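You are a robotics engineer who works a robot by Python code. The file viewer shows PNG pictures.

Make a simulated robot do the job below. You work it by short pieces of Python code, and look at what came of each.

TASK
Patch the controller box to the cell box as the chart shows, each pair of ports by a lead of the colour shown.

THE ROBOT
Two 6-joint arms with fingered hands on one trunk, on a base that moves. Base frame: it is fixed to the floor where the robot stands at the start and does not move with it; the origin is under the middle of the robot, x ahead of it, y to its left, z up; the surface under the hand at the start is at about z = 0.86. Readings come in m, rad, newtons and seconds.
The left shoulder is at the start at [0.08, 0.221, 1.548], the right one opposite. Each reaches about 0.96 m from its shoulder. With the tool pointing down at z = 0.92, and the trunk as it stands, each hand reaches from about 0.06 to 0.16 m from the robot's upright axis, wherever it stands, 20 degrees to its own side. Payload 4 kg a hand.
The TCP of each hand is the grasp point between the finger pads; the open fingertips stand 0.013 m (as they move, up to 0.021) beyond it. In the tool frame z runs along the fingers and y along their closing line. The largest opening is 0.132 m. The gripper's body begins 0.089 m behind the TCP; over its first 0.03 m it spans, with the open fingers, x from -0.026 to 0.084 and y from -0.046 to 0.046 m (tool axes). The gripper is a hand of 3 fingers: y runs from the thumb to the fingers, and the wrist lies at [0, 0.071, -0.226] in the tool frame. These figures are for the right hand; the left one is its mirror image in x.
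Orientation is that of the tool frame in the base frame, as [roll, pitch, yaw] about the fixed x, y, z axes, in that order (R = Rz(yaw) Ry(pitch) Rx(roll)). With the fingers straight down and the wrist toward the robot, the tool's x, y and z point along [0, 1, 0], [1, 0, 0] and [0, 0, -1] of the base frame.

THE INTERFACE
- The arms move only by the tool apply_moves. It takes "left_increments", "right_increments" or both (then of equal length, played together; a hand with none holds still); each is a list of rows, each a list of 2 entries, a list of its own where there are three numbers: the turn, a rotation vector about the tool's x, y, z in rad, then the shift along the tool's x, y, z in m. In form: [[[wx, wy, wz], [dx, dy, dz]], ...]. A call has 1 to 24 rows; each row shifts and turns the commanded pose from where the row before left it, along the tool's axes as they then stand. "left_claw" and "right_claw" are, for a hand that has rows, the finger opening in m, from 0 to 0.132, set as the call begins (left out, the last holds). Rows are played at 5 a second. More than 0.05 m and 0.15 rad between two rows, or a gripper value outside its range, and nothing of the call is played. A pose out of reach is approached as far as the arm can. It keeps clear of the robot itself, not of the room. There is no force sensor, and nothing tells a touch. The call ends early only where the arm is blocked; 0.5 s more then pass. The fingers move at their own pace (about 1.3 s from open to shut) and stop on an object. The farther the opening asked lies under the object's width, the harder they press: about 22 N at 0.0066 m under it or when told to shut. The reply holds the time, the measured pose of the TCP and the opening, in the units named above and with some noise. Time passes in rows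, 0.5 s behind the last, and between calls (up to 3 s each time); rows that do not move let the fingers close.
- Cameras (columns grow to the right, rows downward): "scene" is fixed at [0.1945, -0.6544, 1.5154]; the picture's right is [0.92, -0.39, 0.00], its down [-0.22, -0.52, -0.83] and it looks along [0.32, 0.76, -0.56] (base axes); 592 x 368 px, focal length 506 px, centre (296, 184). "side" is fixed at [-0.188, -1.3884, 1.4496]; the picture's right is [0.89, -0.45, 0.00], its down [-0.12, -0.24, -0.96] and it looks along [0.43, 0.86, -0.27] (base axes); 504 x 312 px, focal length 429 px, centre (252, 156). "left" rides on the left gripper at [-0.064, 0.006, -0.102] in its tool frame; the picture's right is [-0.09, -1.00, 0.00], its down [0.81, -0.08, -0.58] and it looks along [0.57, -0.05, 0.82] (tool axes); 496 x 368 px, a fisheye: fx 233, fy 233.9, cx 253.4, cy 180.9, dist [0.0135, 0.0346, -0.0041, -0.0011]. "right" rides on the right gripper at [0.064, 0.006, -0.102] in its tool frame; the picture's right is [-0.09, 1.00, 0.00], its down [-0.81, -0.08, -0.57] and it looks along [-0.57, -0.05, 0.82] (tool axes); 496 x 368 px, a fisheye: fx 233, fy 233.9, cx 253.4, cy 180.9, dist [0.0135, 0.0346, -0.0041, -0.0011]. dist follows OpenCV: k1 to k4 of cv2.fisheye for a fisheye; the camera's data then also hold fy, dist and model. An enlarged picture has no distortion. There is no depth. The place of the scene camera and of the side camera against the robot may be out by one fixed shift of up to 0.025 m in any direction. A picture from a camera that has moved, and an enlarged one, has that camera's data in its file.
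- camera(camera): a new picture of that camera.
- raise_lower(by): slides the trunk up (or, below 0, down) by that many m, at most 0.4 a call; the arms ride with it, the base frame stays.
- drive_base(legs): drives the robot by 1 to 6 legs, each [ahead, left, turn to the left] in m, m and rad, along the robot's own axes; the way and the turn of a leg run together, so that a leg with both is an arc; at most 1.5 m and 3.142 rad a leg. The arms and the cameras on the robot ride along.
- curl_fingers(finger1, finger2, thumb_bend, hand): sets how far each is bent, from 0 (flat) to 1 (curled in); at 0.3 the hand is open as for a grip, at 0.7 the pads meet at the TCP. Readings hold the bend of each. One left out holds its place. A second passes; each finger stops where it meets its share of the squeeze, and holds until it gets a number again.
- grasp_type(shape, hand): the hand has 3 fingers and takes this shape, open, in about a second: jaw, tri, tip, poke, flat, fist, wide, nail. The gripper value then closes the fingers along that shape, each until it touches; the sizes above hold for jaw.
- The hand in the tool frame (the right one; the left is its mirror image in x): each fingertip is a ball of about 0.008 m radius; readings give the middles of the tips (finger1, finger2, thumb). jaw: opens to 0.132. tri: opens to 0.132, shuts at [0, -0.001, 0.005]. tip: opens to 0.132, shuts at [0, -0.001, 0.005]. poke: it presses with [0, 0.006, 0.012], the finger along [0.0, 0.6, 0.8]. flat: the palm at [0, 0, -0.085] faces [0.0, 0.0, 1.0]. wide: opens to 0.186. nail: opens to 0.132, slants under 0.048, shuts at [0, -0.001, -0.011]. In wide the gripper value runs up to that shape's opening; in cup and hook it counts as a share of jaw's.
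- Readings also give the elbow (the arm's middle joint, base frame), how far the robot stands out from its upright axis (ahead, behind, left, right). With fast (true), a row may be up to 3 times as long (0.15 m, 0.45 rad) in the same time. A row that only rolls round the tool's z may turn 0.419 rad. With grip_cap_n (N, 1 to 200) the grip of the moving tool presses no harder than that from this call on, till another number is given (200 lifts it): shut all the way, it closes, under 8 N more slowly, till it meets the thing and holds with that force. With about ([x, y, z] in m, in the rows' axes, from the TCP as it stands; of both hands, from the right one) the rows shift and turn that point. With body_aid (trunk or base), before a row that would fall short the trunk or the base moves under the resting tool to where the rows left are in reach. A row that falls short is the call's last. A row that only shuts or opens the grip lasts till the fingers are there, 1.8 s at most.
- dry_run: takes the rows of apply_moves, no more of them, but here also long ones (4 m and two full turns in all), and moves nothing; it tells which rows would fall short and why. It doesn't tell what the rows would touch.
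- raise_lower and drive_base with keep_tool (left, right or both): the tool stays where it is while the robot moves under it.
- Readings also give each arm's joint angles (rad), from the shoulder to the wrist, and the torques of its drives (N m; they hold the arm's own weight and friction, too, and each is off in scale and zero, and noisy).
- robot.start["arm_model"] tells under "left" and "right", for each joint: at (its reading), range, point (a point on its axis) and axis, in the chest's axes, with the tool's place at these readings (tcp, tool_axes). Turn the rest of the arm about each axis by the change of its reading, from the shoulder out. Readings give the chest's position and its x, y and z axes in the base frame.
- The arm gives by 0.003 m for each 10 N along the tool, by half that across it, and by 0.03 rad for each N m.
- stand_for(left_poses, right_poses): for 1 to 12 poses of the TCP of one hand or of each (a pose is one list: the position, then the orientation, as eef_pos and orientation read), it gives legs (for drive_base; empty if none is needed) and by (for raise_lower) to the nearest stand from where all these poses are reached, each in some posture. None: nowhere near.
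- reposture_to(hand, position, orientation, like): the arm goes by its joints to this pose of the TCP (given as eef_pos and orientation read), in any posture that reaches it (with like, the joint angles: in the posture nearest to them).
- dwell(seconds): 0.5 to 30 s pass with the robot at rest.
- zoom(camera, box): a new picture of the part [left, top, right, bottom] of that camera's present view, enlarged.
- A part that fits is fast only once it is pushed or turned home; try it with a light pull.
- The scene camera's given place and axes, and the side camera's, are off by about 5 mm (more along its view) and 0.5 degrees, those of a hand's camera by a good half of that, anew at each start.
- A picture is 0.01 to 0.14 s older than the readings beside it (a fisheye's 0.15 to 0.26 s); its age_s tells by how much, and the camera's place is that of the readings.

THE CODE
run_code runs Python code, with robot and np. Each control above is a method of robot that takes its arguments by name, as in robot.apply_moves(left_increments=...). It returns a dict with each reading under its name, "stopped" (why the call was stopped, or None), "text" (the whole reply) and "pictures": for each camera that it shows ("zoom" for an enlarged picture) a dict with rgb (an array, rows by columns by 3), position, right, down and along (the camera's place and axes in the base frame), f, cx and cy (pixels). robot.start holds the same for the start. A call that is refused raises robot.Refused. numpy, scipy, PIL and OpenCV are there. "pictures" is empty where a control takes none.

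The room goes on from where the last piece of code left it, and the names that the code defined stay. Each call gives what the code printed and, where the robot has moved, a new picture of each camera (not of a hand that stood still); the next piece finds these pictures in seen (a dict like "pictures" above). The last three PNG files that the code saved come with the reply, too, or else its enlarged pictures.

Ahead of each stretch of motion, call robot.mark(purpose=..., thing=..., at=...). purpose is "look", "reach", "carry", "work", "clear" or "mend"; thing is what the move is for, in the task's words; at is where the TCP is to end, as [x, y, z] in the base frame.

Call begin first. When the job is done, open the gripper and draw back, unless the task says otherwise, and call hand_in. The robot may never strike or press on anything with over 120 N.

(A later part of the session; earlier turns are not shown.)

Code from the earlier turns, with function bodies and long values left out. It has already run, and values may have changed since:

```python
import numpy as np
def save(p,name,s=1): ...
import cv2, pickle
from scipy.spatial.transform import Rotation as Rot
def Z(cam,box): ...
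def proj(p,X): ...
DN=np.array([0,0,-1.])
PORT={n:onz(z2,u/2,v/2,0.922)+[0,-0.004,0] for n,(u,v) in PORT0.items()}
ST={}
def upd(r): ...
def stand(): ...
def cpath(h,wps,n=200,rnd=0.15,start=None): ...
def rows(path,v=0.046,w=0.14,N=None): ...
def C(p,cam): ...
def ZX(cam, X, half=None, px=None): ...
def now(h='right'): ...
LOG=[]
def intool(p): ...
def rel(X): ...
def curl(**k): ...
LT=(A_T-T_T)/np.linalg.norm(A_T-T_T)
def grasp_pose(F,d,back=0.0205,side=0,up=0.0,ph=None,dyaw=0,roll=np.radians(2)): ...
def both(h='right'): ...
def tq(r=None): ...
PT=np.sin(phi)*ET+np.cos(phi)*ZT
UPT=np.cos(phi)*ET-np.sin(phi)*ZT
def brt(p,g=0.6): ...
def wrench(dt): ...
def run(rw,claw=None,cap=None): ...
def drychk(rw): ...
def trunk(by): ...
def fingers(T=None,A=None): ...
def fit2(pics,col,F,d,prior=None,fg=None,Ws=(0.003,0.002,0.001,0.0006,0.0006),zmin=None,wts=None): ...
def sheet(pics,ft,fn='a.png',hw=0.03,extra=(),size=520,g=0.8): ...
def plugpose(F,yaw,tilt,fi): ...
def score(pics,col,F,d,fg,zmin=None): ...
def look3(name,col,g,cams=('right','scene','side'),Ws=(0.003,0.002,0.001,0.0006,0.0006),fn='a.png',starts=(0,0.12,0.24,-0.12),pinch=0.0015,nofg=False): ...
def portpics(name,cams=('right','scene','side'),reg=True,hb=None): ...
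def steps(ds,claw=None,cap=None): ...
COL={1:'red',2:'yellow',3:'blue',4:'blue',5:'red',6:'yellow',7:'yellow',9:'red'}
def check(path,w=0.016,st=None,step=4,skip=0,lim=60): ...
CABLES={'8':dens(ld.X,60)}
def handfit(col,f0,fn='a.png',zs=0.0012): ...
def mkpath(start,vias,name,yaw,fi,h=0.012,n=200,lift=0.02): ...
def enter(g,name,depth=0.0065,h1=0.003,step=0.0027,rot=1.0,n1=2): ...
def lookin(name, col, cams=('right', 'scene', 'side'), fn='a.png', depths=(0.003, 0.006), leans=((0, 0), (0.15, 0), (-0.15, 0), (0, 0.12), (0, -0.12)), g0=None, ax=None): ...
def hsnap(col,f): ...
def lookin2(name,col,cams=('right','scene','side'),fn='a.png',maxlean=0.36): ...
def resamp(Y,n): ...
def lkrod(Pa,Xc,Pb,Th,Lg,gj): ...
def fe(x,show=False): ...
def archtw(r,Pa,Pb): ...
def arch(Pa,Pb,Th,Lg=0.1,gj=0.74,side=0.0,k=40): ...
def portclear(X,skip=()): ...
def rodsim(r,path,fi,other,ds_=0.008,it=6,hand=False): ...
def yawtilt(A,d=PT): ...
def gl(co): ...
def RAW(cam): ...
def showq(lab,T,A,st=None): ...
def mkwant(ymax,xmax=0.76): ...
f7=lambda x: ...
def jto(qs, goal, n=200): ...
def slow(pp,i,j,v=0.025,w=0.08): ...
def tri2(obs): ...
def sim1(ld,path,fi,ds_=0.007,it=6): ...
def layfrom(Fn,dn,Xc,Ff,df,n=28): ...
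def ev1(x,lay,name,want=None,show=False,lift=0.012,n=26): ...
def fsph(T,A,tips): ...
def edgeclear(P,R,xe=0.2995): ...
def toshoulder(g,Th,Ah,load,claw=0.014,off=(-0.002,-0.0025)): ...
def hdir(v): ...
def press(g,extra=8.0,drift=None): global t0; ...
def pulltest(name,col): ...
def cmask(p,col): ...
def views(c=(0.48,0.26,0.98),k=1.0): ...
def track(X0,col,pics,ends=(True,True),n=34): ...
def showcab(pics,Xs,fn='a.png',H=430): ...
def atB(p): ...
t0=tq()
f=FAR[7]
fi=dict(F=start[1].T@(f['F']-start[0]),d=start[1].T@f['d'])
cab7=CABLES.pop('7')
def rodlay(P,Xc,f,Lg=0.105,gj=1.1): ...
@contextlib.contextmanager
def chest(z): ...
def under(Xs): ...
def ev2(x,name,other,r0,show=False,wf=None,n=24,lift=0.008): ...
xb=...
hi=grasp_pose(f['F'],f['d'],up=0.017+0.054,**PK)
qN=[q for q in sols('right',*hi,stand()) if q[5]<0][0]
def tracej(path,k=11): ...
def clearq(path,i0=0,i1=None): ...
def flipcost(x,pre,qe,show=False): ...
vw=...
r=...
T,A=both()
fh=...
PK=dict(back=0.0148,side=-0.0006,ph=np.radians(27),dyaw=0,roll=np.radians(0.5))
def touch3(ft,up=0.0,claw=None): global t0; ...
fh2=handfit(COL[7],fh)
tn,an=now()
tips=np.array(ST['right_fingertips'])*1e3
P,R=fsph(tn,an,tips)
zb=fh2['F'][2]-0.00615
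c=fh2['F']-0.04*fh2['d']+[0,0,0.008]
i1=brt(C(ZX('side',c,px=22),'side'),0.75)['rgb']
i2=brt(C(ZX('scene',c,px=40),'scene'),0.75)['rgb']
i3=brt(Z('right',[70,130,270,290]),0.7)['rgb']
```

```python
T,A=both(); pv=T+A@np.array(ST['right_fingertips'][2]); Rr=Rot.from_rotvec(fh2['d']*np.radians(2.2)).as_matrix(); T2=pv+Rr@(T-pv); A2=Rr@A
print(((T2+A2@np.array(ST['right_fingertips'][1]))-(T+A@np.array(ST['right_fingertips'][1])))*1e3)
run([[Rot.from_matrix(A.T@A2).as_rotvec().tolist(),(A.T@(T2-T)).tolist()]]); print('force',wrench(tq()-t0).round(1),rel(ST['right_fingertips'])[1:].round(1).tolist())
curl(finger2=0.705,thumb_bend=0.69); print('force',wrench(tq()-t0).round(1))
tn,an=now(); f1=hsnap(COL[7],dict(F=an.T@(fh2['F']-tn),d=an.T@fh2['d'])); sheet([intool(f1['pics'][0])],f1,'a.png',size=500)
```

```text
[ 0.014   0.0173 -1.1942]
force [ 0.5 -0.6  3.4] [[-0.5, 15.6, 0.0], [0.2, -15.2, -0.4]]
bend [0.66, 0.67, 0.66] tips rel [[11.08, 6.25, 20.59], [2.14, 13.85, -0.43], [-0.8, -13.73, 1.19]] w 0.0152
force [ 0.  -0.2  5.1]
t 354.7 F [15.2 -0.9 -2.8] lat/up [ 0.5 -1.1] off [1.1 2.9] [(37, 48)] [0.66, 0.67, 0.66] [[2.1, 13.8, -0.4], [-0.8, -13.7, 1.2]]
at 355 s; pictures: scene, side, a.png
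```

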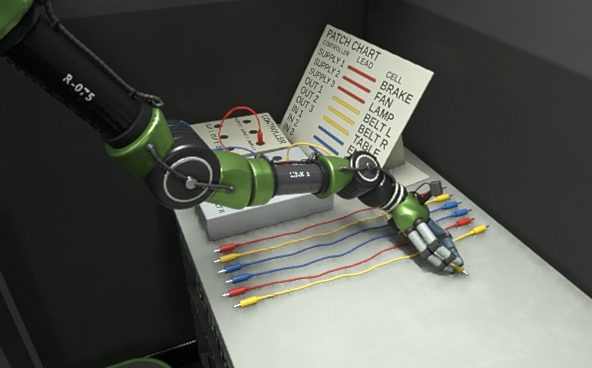

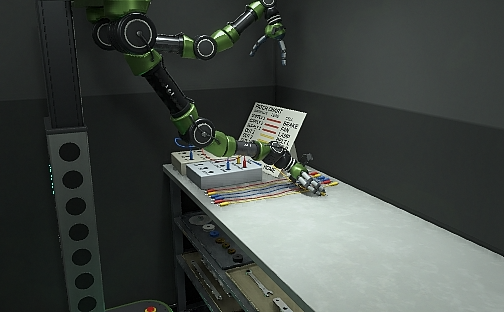

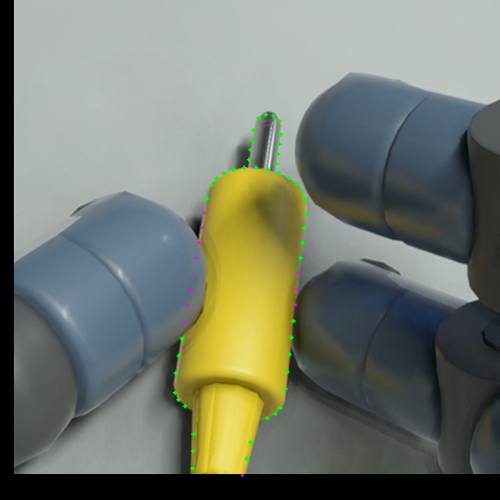

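```python
robot.mark(purpose='carry',thing='yellow lead, far plug to OUT 3',at=plugpose(PORT['OUT 3'],175,0,fi)[0].tolist())
steps([(0,0,1.2),(0,0,0.8),(0,0,1.0),(0,0,2),(0,0,3),(0,0,4)])
f2=hsnap(COL[7],f1); sheet([intool(f2['pics'][0])],f2,'a.png',size=500)
```

```text
t 356.6 F [16.8  1.  -4.1] lat/up [ 4.6 -0.9] off [0.4 2.9] [(32, 43)] [0.66, 0.68, 0.7] [[1.0, 12.0, -1.5], [1.6, -11.7, -0.5]]
at 357 s; pictures: scene, right, side, a.png
```

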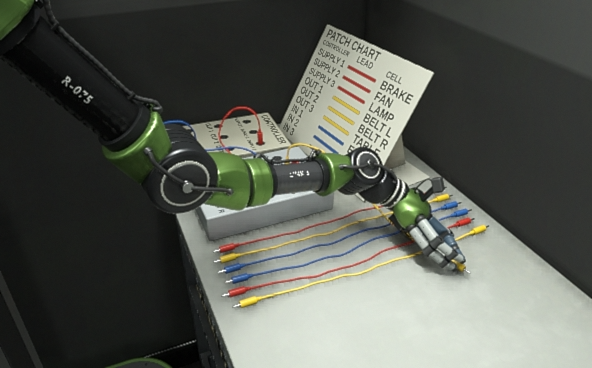

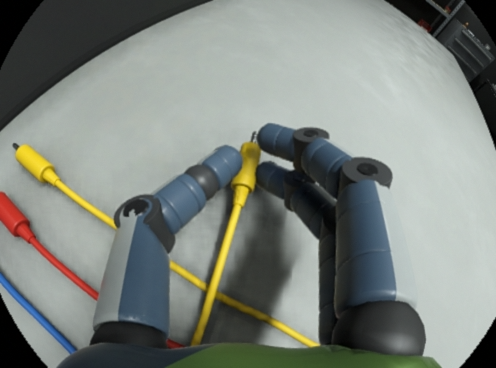

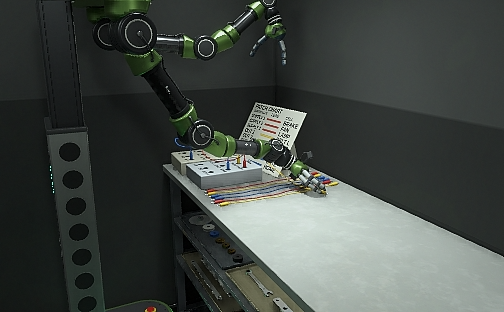

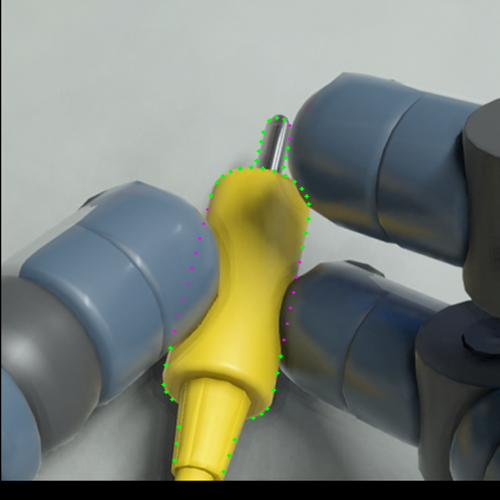

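```python
cab7=CABLES.pop('7',cab7); fi=dict(F=f2['F'].copy(),d=f2['d'].copy()); start=both()
V=xb[:-1].reshape(-1,6).copy(); pp=mkpath(start,V,'OUT 3',174,fi,lift=0,h=0.012); print(check(pp,w=0.012))
Ts=np.array([t for t,_ in pp]); i1=int(np.argmax(Ts[:,1]>-0.02)); rw=slow(pp,0,i1,v=0.02,w=0.075); print(i1,Ts[i1],len(rw),len(slow(pp,i1,199,v=0.023,w=0.075)))
if len(rw)<=24 and drychk(rw):
    run(rw); f3=hsnap(COL[7],f2); sheet([intool(f3['pics'][0])],f3,'a.png',size=500)
```

```text
margin (0.15, 160, 5) body 0.27 dq 0.16 rows 21 qend [-0.55  0.61  1.06  0.98 -1.71  2.03] {'cell': (40, 'B0', 199), 'ctrl': (24, 'B0', 199), 'table': (10, 'A0', 0), 'cab9': (23, 'A0', 199)}
79 [ 0.6996 -0.0176  1.0486] 17 25
t 360.9 F [18.2  1.4 -5.6] lat/up [4.2 1.3] off [0.4 4.9] [(32, 41)] [0.66, 0.68, 0.7] [[1.3, 13.0, -1.8], [1.6, -11.7, -0.5]]
at 362 s; pictures: scene, right, side, a.png
```

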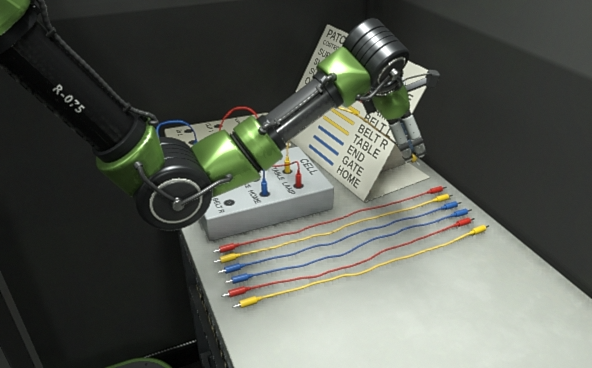

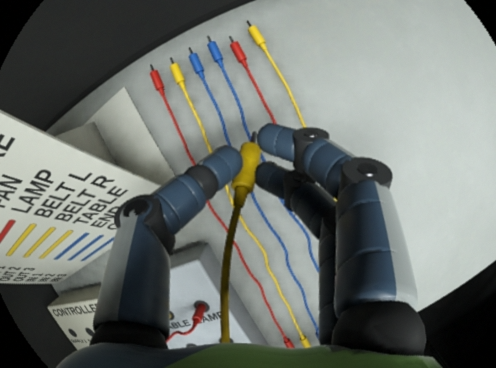

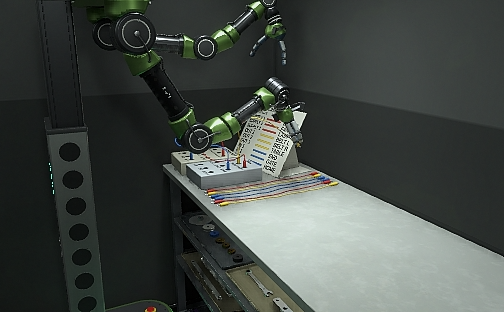

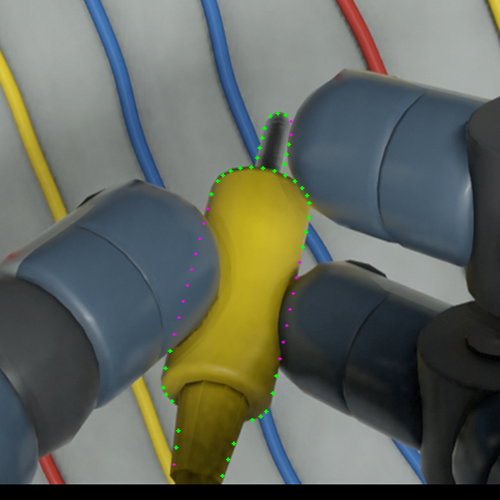

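```python
def same(fa,fb):
    # shift of the plug between two hand pictures, from its face and its tail as seen (mm across the view)
    p=intool(fb['pics'][0]); k=0.125/p['f']*1e3; o=[(proj(p,g['F']-s*g['d'])[0]) for g in (fa,fb) for s in (0,0.028)]
    print('moved in view: face',((o[2]-o[0])*k).round(1),'tail',((o[3]-o[1])*k).round(1))
same(f2,f3)
i2=int(np.argmax(Ts[:,1]>0.245)); rw=slow(pp,i1,i2,v=0.022,w=0.075); print(i2,Ts[i2],len(rw),len(slow(pp,i2,199,v=0.02,w=0.075)))
if len(rw)<=24 and drychk(rw):
    run(rw); f4=hsnap(COL[7],f3); same(f3,f4); sheet([intool(f4['pics'][0])],f4,'a.png',size=500)
    save(brt(C(ZX('side',[0.5,0.24,1.02],px=70),'side'),0.8),'b.png',1.4)
```

```text
moved in view: face [ 0.1 -0. ] tail [0.  0.1]
157 [0.5488 0.248  1.0828] 17 11
t 366.9 F [17.8  1.1 -4.5] lat/up [4.1 2.5] off [0.3 3.8] [(30, 43)] [0.66, 0.68, 0.7] [[0.9, 12.2, -2.4], [1.6, -11.7, -0.5]]
moved in view: face [-0.  -0.4] tail [-0.2  0. ]
at 367 s; pictures: scene, right, side, a.png, b.png
```

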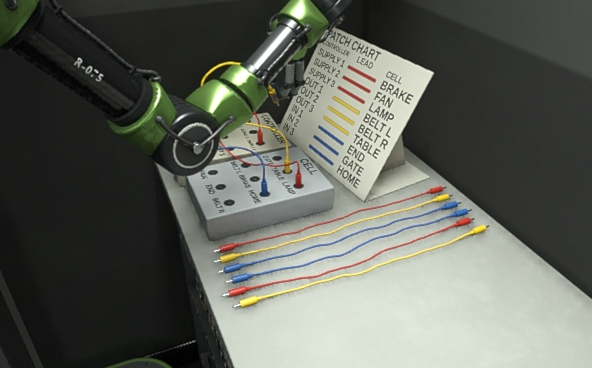

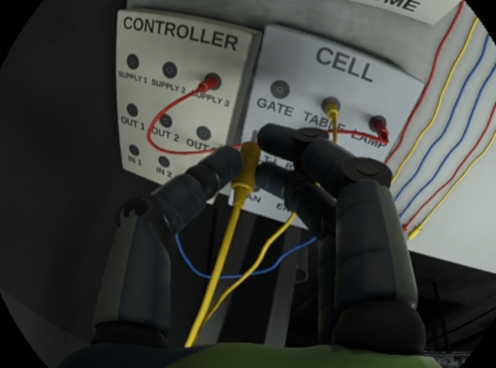

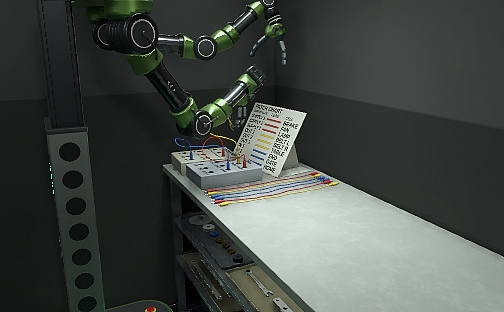

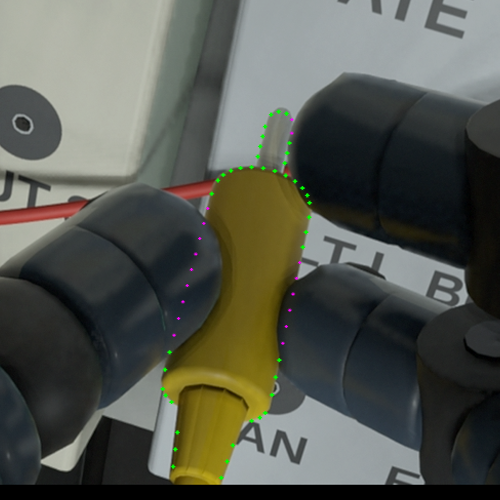

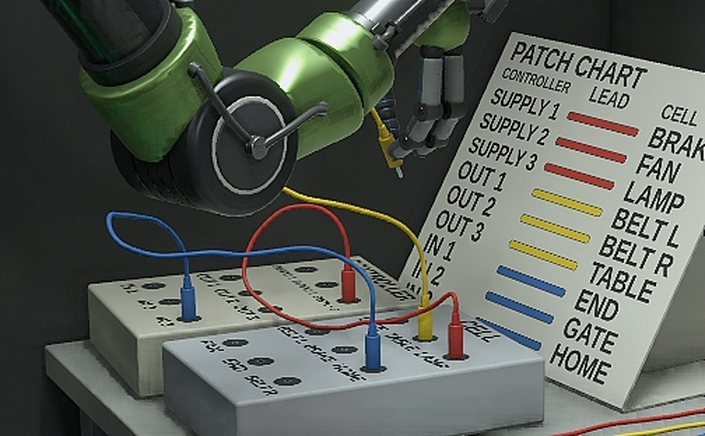

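```python
rw=slow(pp,i2,199,v=0.02,w=0.075)
if drychk(rw):
    run(rw); g=look3('OUT 3',COL[7],f4)
    save(brt(C(ZX('side',[0.46,0.28,0.99],px=55),'side'),0.8),'b.png',1.4)
```

```text
right 8 discs [ 1.5 -0.8  0.6  2.4  2.9  1.1] rms 0.63
scores [np.float32(98.0), np.float32(98.0), np.float32(98.0), np.float32(98.0)]
OUT 3 tip-port [ 3.06 -0.2  10.08] lean deg [ 6.2 -0.6] [(25, 34), (26, 41), (39, 49)] sd [0.03 0.03 0.03] | in hand [17.77  1.24 -3.63] [4.4 5.3] pinch over face 16.3 off [0.2 3.7] hand-read [ 0.4 -1.3 -1.6]
at 370 s; pictures: scene, right, side, a.png, b.png
```

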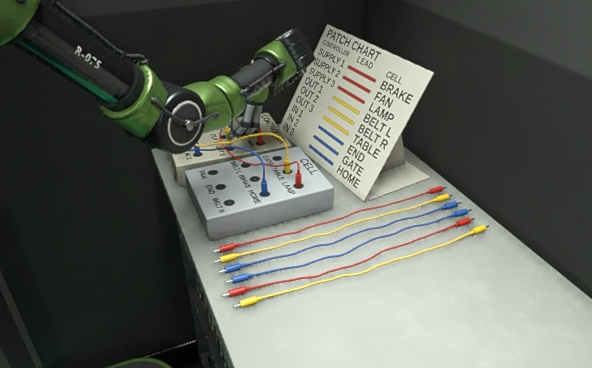

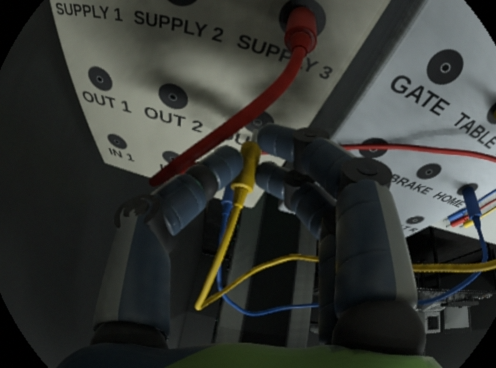

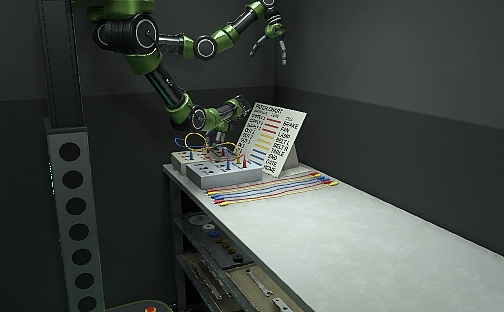

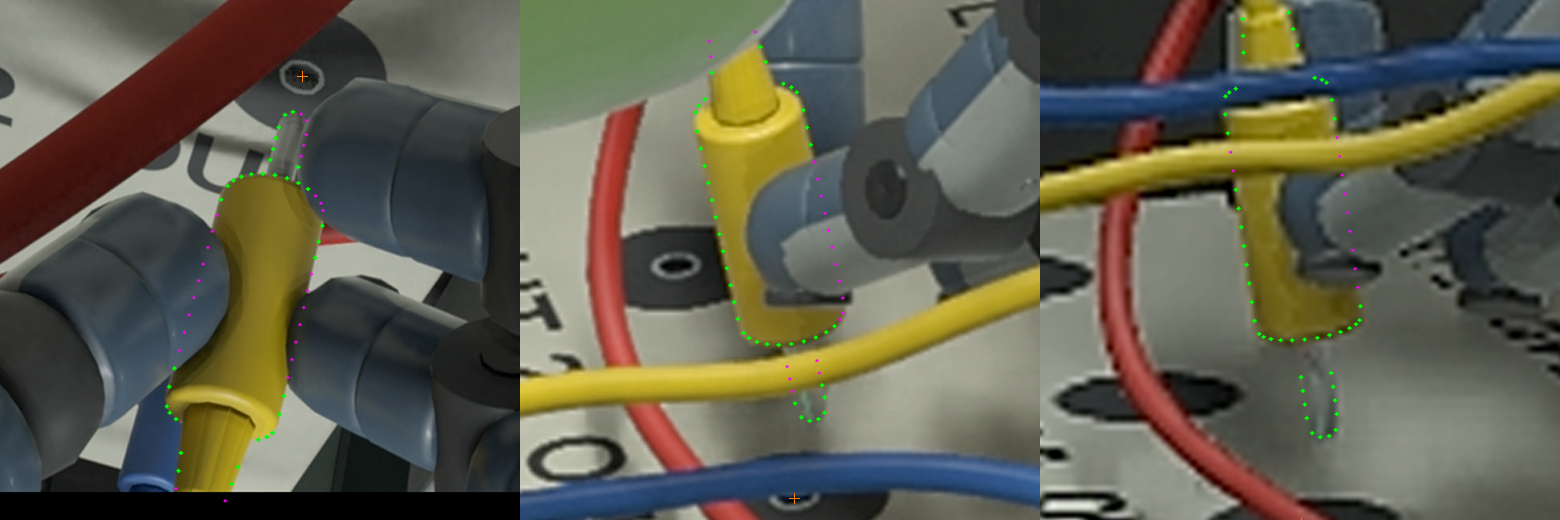

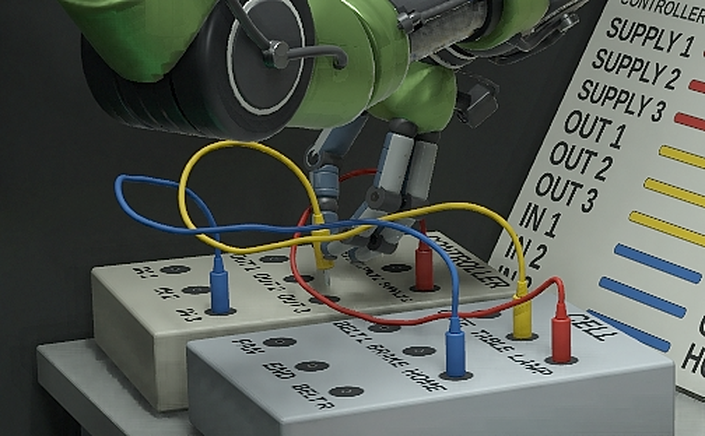

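```python
robot.mark(purpose='work',thing='yellow lead into OUT 3',at=(both()[0]+[0,0,-0.017]).tolist())
t0=tq(); enter(g,'OUT 3',depth=0.008,n1=3,rot=0.85); print('force',wrench(tq()-t0).round(1))
g1=lookin('OUT 3',COL[7])
```

```text
force [-0.2  0.2  2.2]
right 6 discs [ 1.3 -0.2  1.1  0.7 -0.1  0.7] rms 0.43
OUT 3 gap 9.3 lean [ 4.3 -2.9] [(15, 26), (19, 34), (29, 40)] score 91 pinch over face 12.6 off [0.4 4.6] tips [[0.7, 11.9, -2.1], [1.6, -11.7, -0.5]] [0.66, 0.69, 0.7]
at 372 s; pictures: scene, right, side, a.png
```

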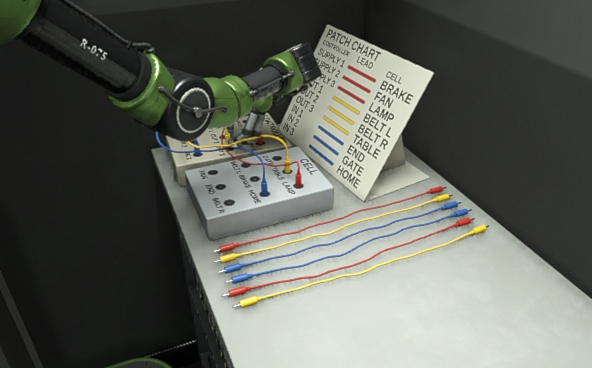

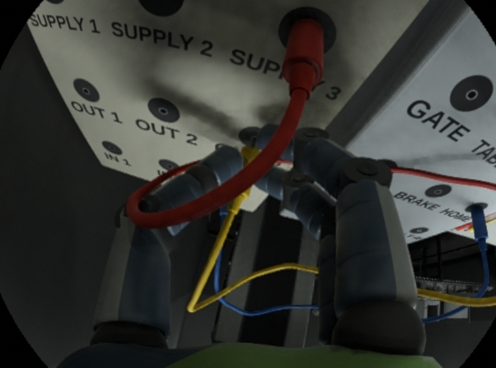

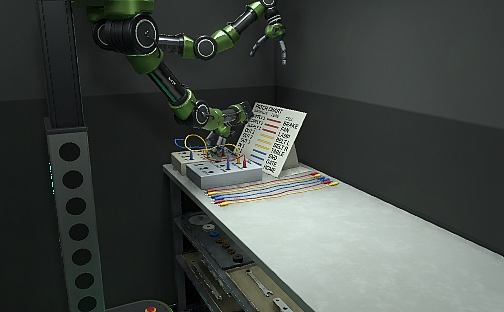

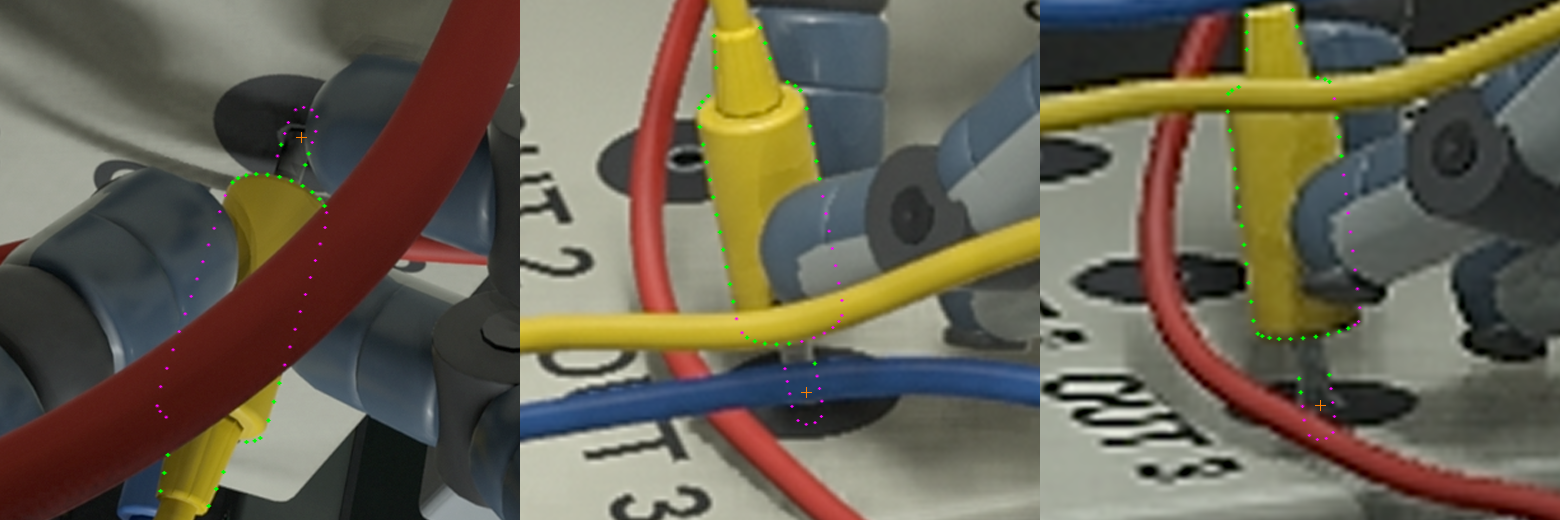

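```python
toshoulder(g1,*g1['hand'],2.2)
g2=lookin2('OUT 3',COL[7],maxlean=0.24)
```

```text
shift [-9.3  4.4 22.2]
right 9 discs [ 3.8 -0.6  1.2  3.5  1.   3.1] rms 0.47
OUT 3 gap 7.9 lean [ 4.2 -4.1] [(8, 20), (12, 24), (19, 30)] score 62 pinch over face 36.2 off [-2.4 -2.7] tips [[0.8, 16.1, 0.5], [0.7, -17.0, -1.1]] [0.66, 0.66, 0.66]
at 373 s; pictures: scene, right, side, a.png
```

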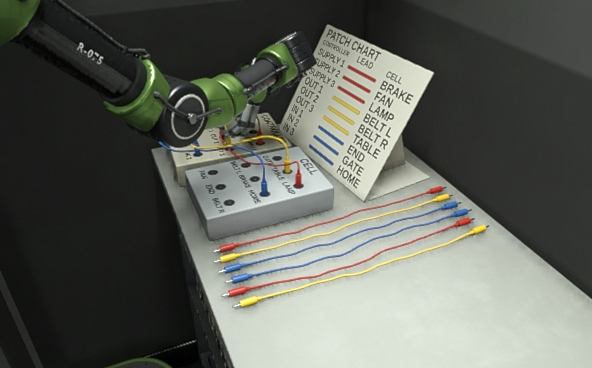

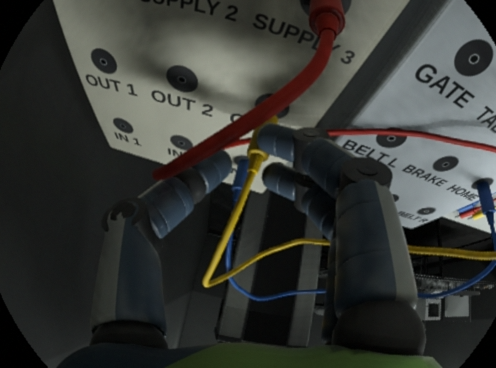

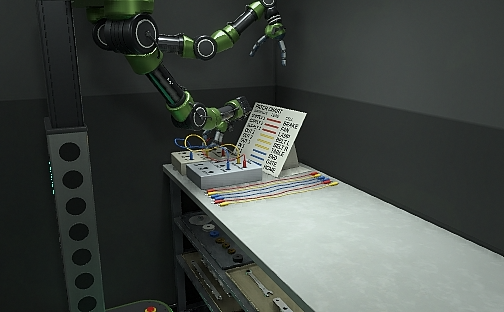

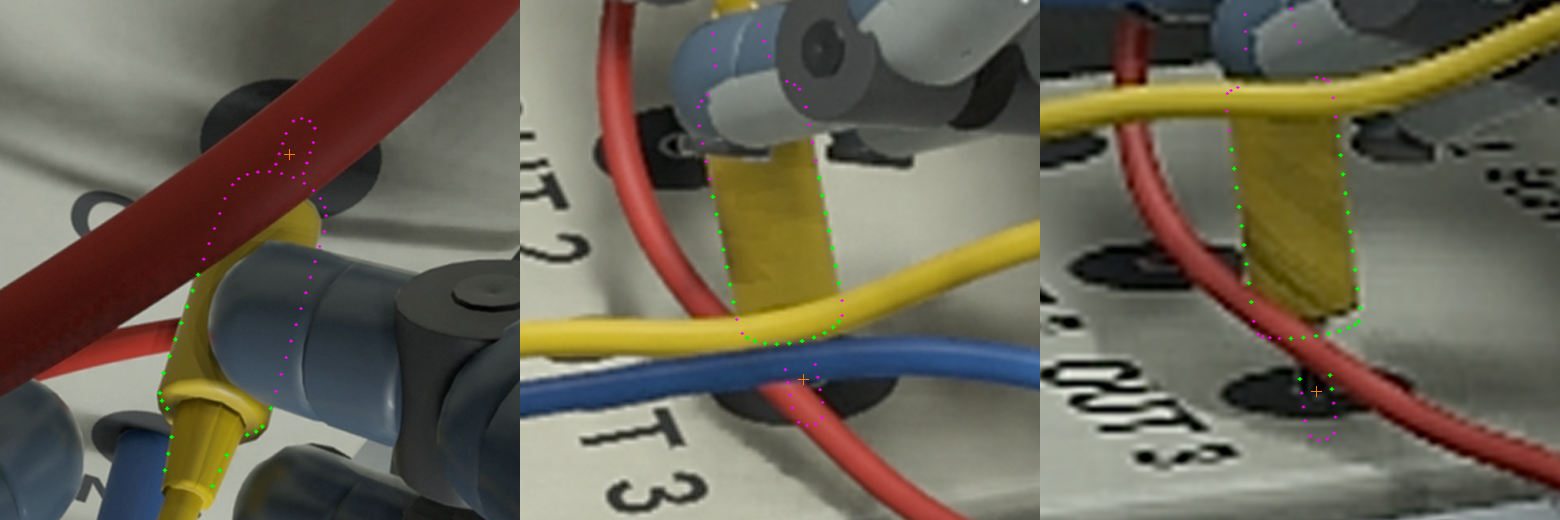

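```python
curl(finger2=0.705,thumb_bend=0.725)
g2['P']=PORT['OUT 3']; g2['gap']=0.0092; press(g2)
g3=lookin('OUT 3',COL[7],cams=('right','scene','side'))
```

```text
bend [0.65, 0.69, 0.7] tips rel [[10.61, 7.38, 19.93], [0.13, 10.56, -1.51], [0.88, -6.45, 3.61]] w 0.0089
drift [ 4.6 -2.6  0. ] force [-2.4 -0.6  2.4] [0.66, 0.69, 0.69] [[0.1, 10.6, -1.5], [0.5, -10.1, 1.5]]
right 6 discs [2.1 0.4 0.5 1.2 1.3 2.5] rms 0.57
OUT 3 gap 7.0 lean [-7.1  1.8] [(9, 23), (5, 22), (22, 28)] score 68 pinch over face 19.5 off [-1.2 -6.2] tips [[0.1, 10.6, -1.5], [0.5, -10.1, 1.5]] [0.66, 0.69, 0.69]
at 378 s; pictures: scene, right, side, a.png
```

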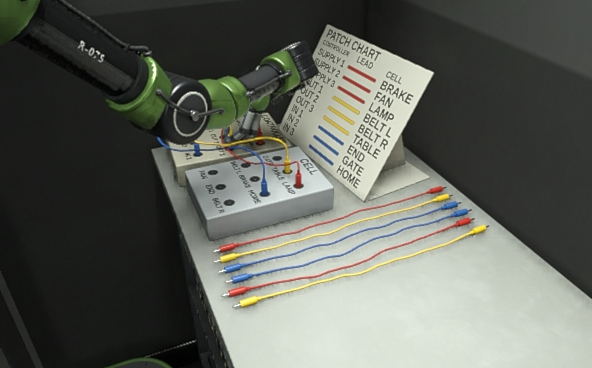

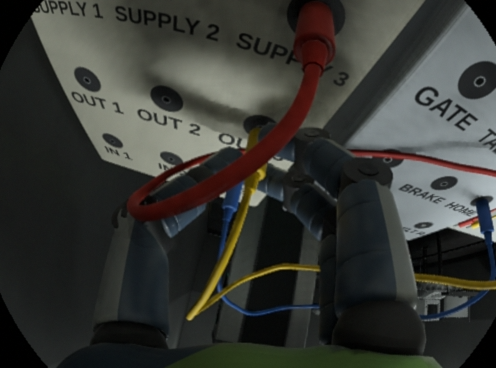

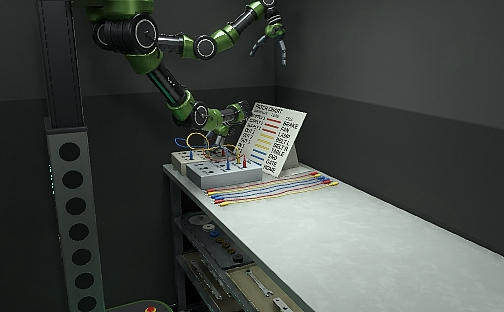

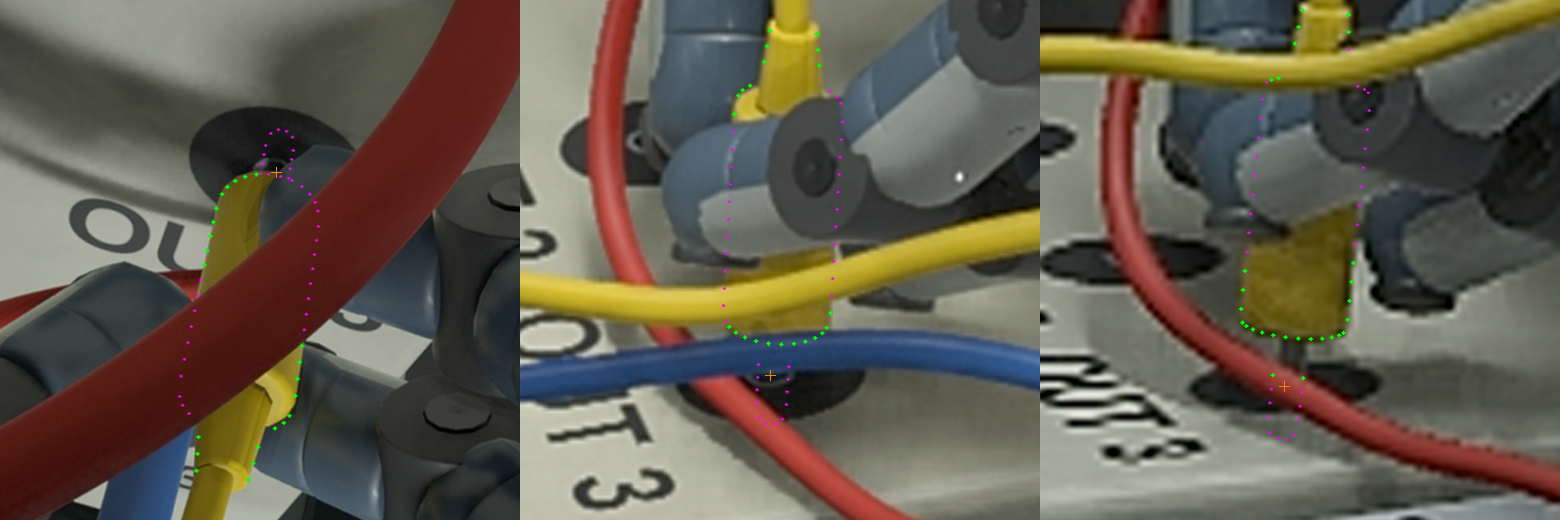

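```python
robot.mark(purpose='mend',thing='yellow lead into OUT 3',at=(both()[0]+[0.002,0,0.016]).tolist())
d_=np.array([-0.02,0.0,-1]); d_/=np.linalg.norm(d_); gg=dict(F=PORT['OUT 3']-0.007*d_,d=d_)
toshoulder(gg,*g3['hand'],2.4,claw=0.015,off=(-0.0015,-0.0015))
g2=lookin('OUT 3',COL[7])
```

```text
shift [ 2.3  0.2 15.8]
right 10 discs [ 3.1 -1.5  2.4  0.5  1.2  2.1] rms 0.72
OUT 3 gap 7.0 lean [-1.6 -3.5] [(9, 19), (19, 34), (28, 39)] score 84 pinch over face 36.0 off [0.7 0.4] tips [[0.0, 17.4, 0.8], [-0.4, -17.4, -1.1]] [0.65, 0.65, 0.65]
at 379 s; pictures: scene, right, side, a.png
```

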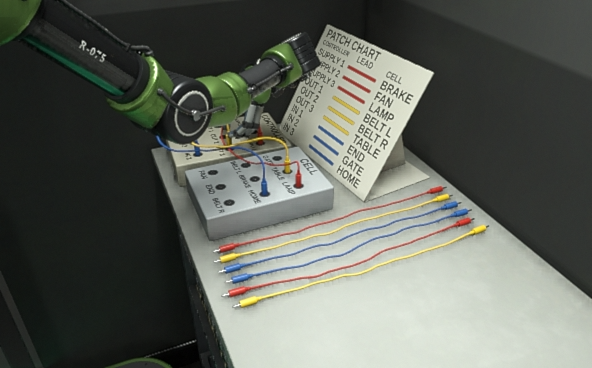

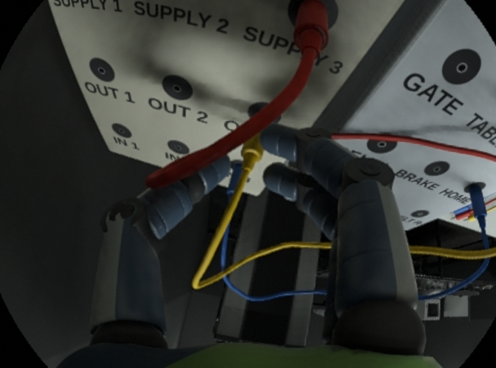

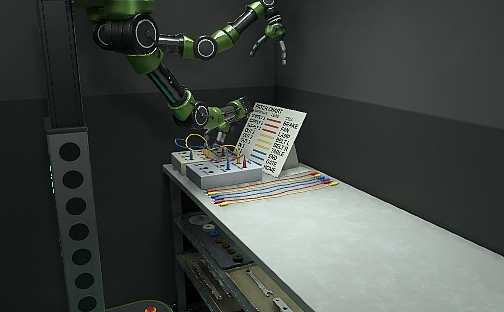

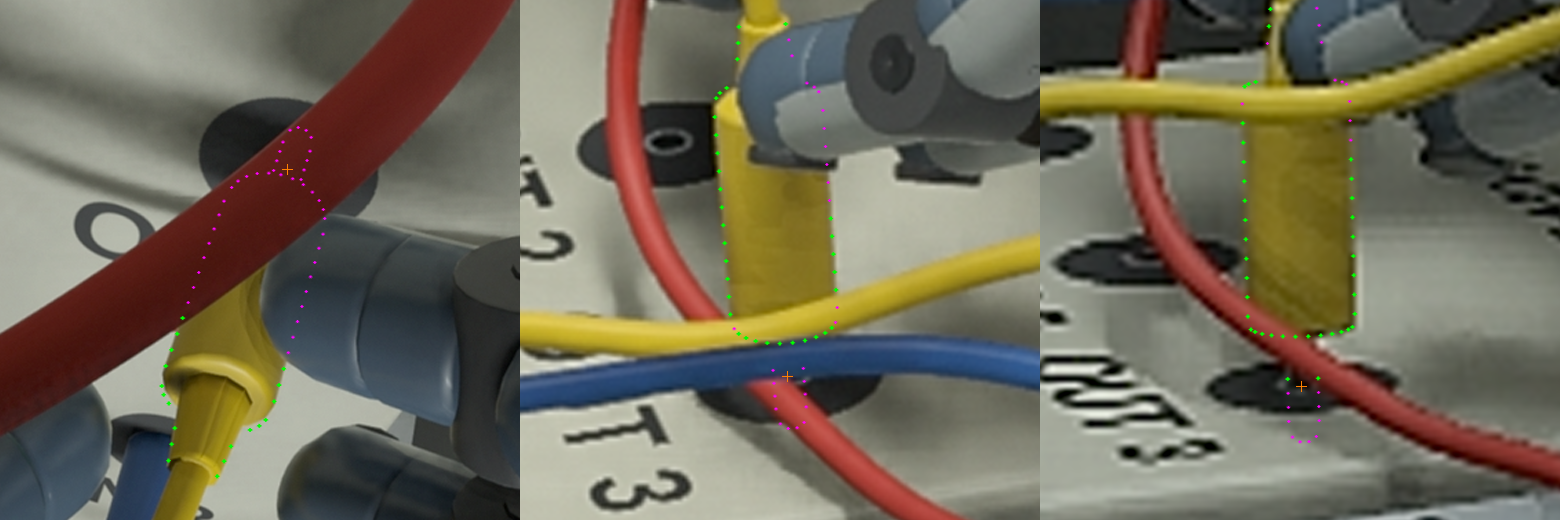

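```python
dv=-2.0*hdir(UPT)-1.7*hdir(LT)+[0,0,-0.7]; steps([tuple(dv)])
curl(finger2=0.705,thumb_bend=0.725)
robot.mark(purpose='work',thing='yellow lead into OUT 3',at=(both()[0]+[0,0,-0.014]).tolist())
g2['P']=PORT['OUT 3']; e=-(g2['F']-0.035*g2['d']-g2['P'])*1e3; e[2]=0; press(g2,extra=7.5,drift=0.8*e+0.8*hdir(UPT))
g3=lookin('OUT 3',COL[7],cams=('right','scene','side'))
```

```text
bend [0.65, 0.69, 0.74] tips rel [[9.78, 6.95, 20.72], [-1.21, 11.29, -2.19], [-0.49, -6.3, 4.0]] w 0.0093
drift [-0.2 -2.   0. ] force [-3.3 -0.9 18.7] [0.65, 0.71, 0.7] [[-2.1, 8.6, -2.3], [1.2, -9.5, 1.9]]
right 6 discs [2.4 0.4 0.6 2.3 0.1 1.9] rms 0.3
OUT 3 gap 5.2 lean [-3.9 -0.9] [(13, 16), (16, 28), (24, 31)] score 68 pinch over face 31.8 off [-0.1 -3.2] tips [[-2.1, 8.6, -2.3], [1.2, -9.5, 1.9]] [0.65, 0.71, 0.7]
at 384 s; pictures: scene, right, side, a.png
```

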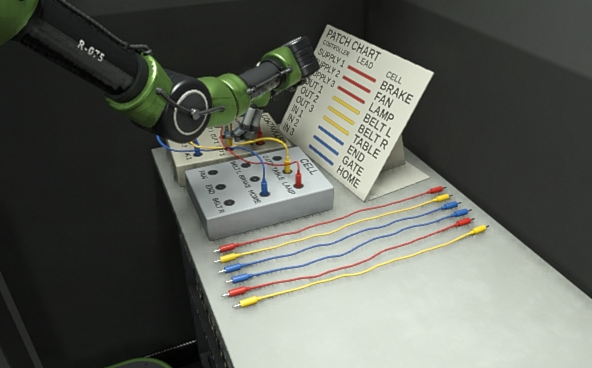

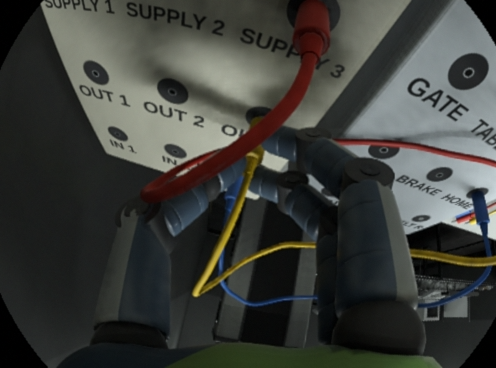

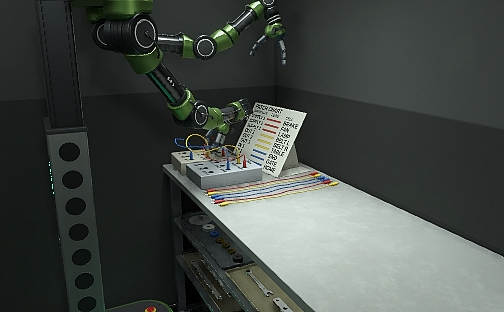

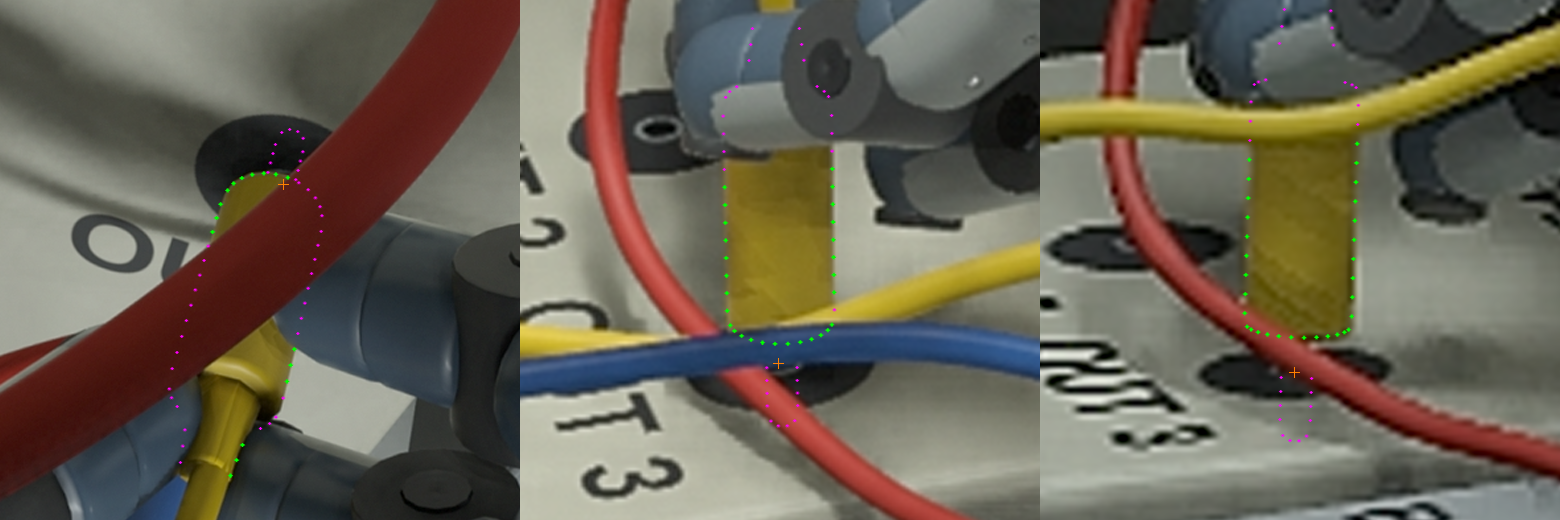

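```python
steps([(-1.2,-0.3,0),(-1.3,-0.3,0)]); print('force',wrench(tq()-t0).round(1),ST['right_bend'],rel(ST['right_fingertips'])[1:].round(1).tolist())
g3=lookin('OUT 3',COL[7],cams=('right','scene','side'))
```

```text
force [-0.7 -0.1 10.9] [0.65, 0.7, 0.7] [[-0.6, 9.8, -1.8], [1.1, -7.4, 3.4]]
right 7 discs [ 2.4  0.1  0.8 -0.3  1.6 -0.2] rms 0.43
OUT 3 gap 7.1 lean [-2.6 -0.2] [(4, 11), (12, 26), (17, 27)] score 61 pinch over face 25.3 off [-0.2 -3.2] tips [[-0.6, 9.8, -1.8], [1.1, -7.4, 3.4]] [0.65, 0.7, 0.7]
at 385 s; pictures: scene, right, side, a.png
```

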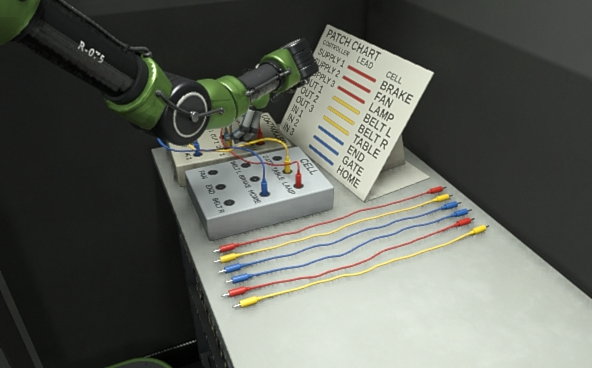

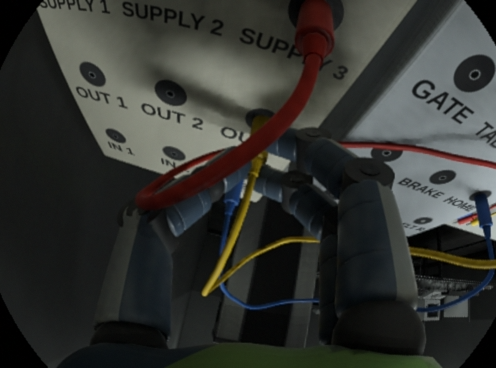

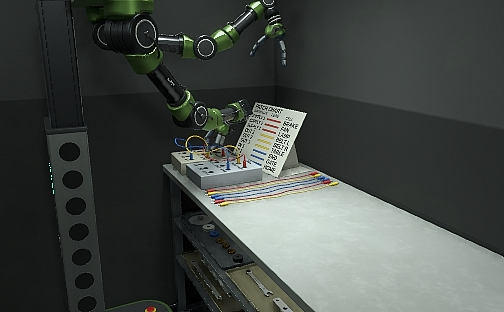

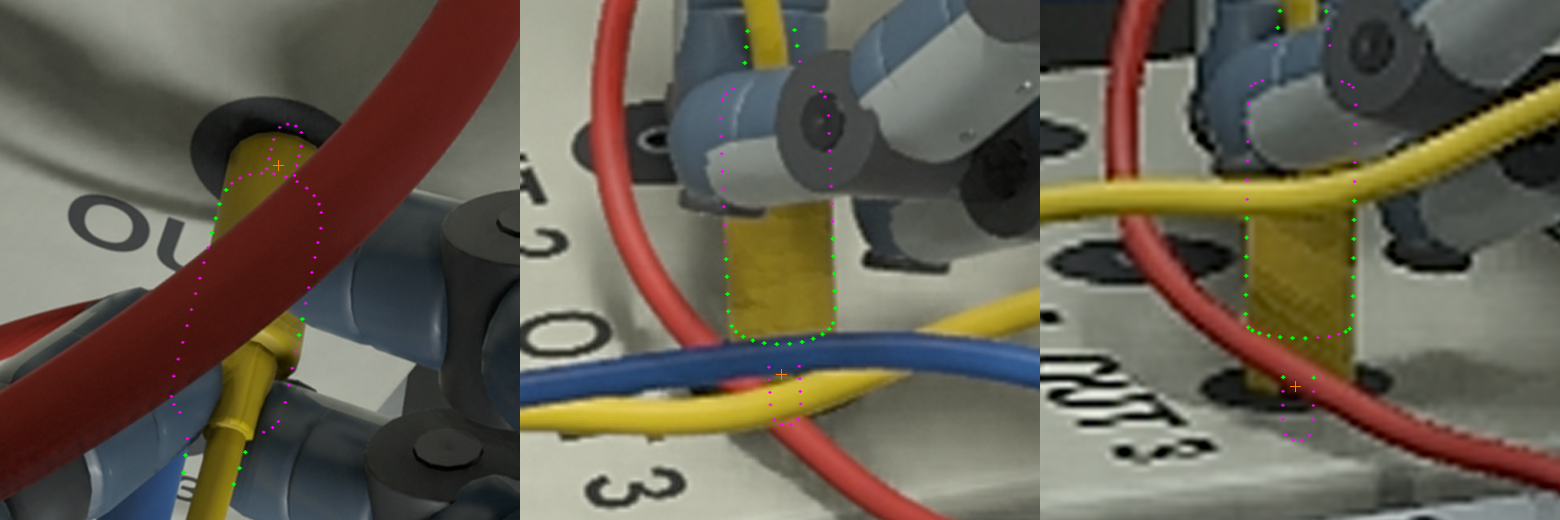

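```python
def seatgap(name,col,cams=('right','scene','side'),fn='a.png'):
    P=PORT[name]; pics=portpics(name,cams); fg=fingers(*both()); best=None
    for g0 in (0,0.002):
        ft=fit2(pics,col,P+[0,0,g0],DN*1.0,lambda F,d:np.r_[(F-P)[:2]/0.0006,d[:2]/0.03],fg,(0.0015,0.001,0.0006,0.0006),zmin=P[2]+0.0002); ft['score']=score(pics,col,ft['F'],ft['d'],fg,P[2]+0.0002)
        if best is None or ft['score']>best['score']: best=ft
    print(name,'gap %.1f'%((best['F']-P)[2]*1e3),'lean',np.degrees(best['d'][:2]).round(1),best['inl'])
    if fn: sheet(pics,best,fn,extra=[P])
    return best
def pulltest(name,col,cams=('right','scene','side'),up=13.5):
    steps([(0,0,4.5),(0,0,4.5),(0,0,up-9)]); print('pull',wrench(tq()-t0).round(1),ST['right_bend'],rel(ST['right_fingertips'])[1:].round(1).tolist())
    return seatgap(name,col,cams)
seatgap('OUT 3',COL[7],fn=None)
g4=pulltest('OUT 3',COL[7])
```

```text
right 7 discs [ 2.4  0.1  0.8 -0.1  1.5 -0.2] rms 0.32
OUT 3 gap 0.6 lean [-1.7  2.1] [(17, 18), (15, 15), (16, 27)]
pull [0.9 0.5 1.2] [0.65, 0.69, 0.73] [[0.4, 11.9, -1.2], [-0.1, -8.2, 3.0]]
right 8 discs [ 2.7 -1.8  1.9  2.9 -0.3  4.2] rms 0.35
OUT 3 gap -0.5 lean [0.  0.9] [(7, 10), (20, 20), (21, 25)]
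at 386 s; pictures: scene, right, side, a.png
```

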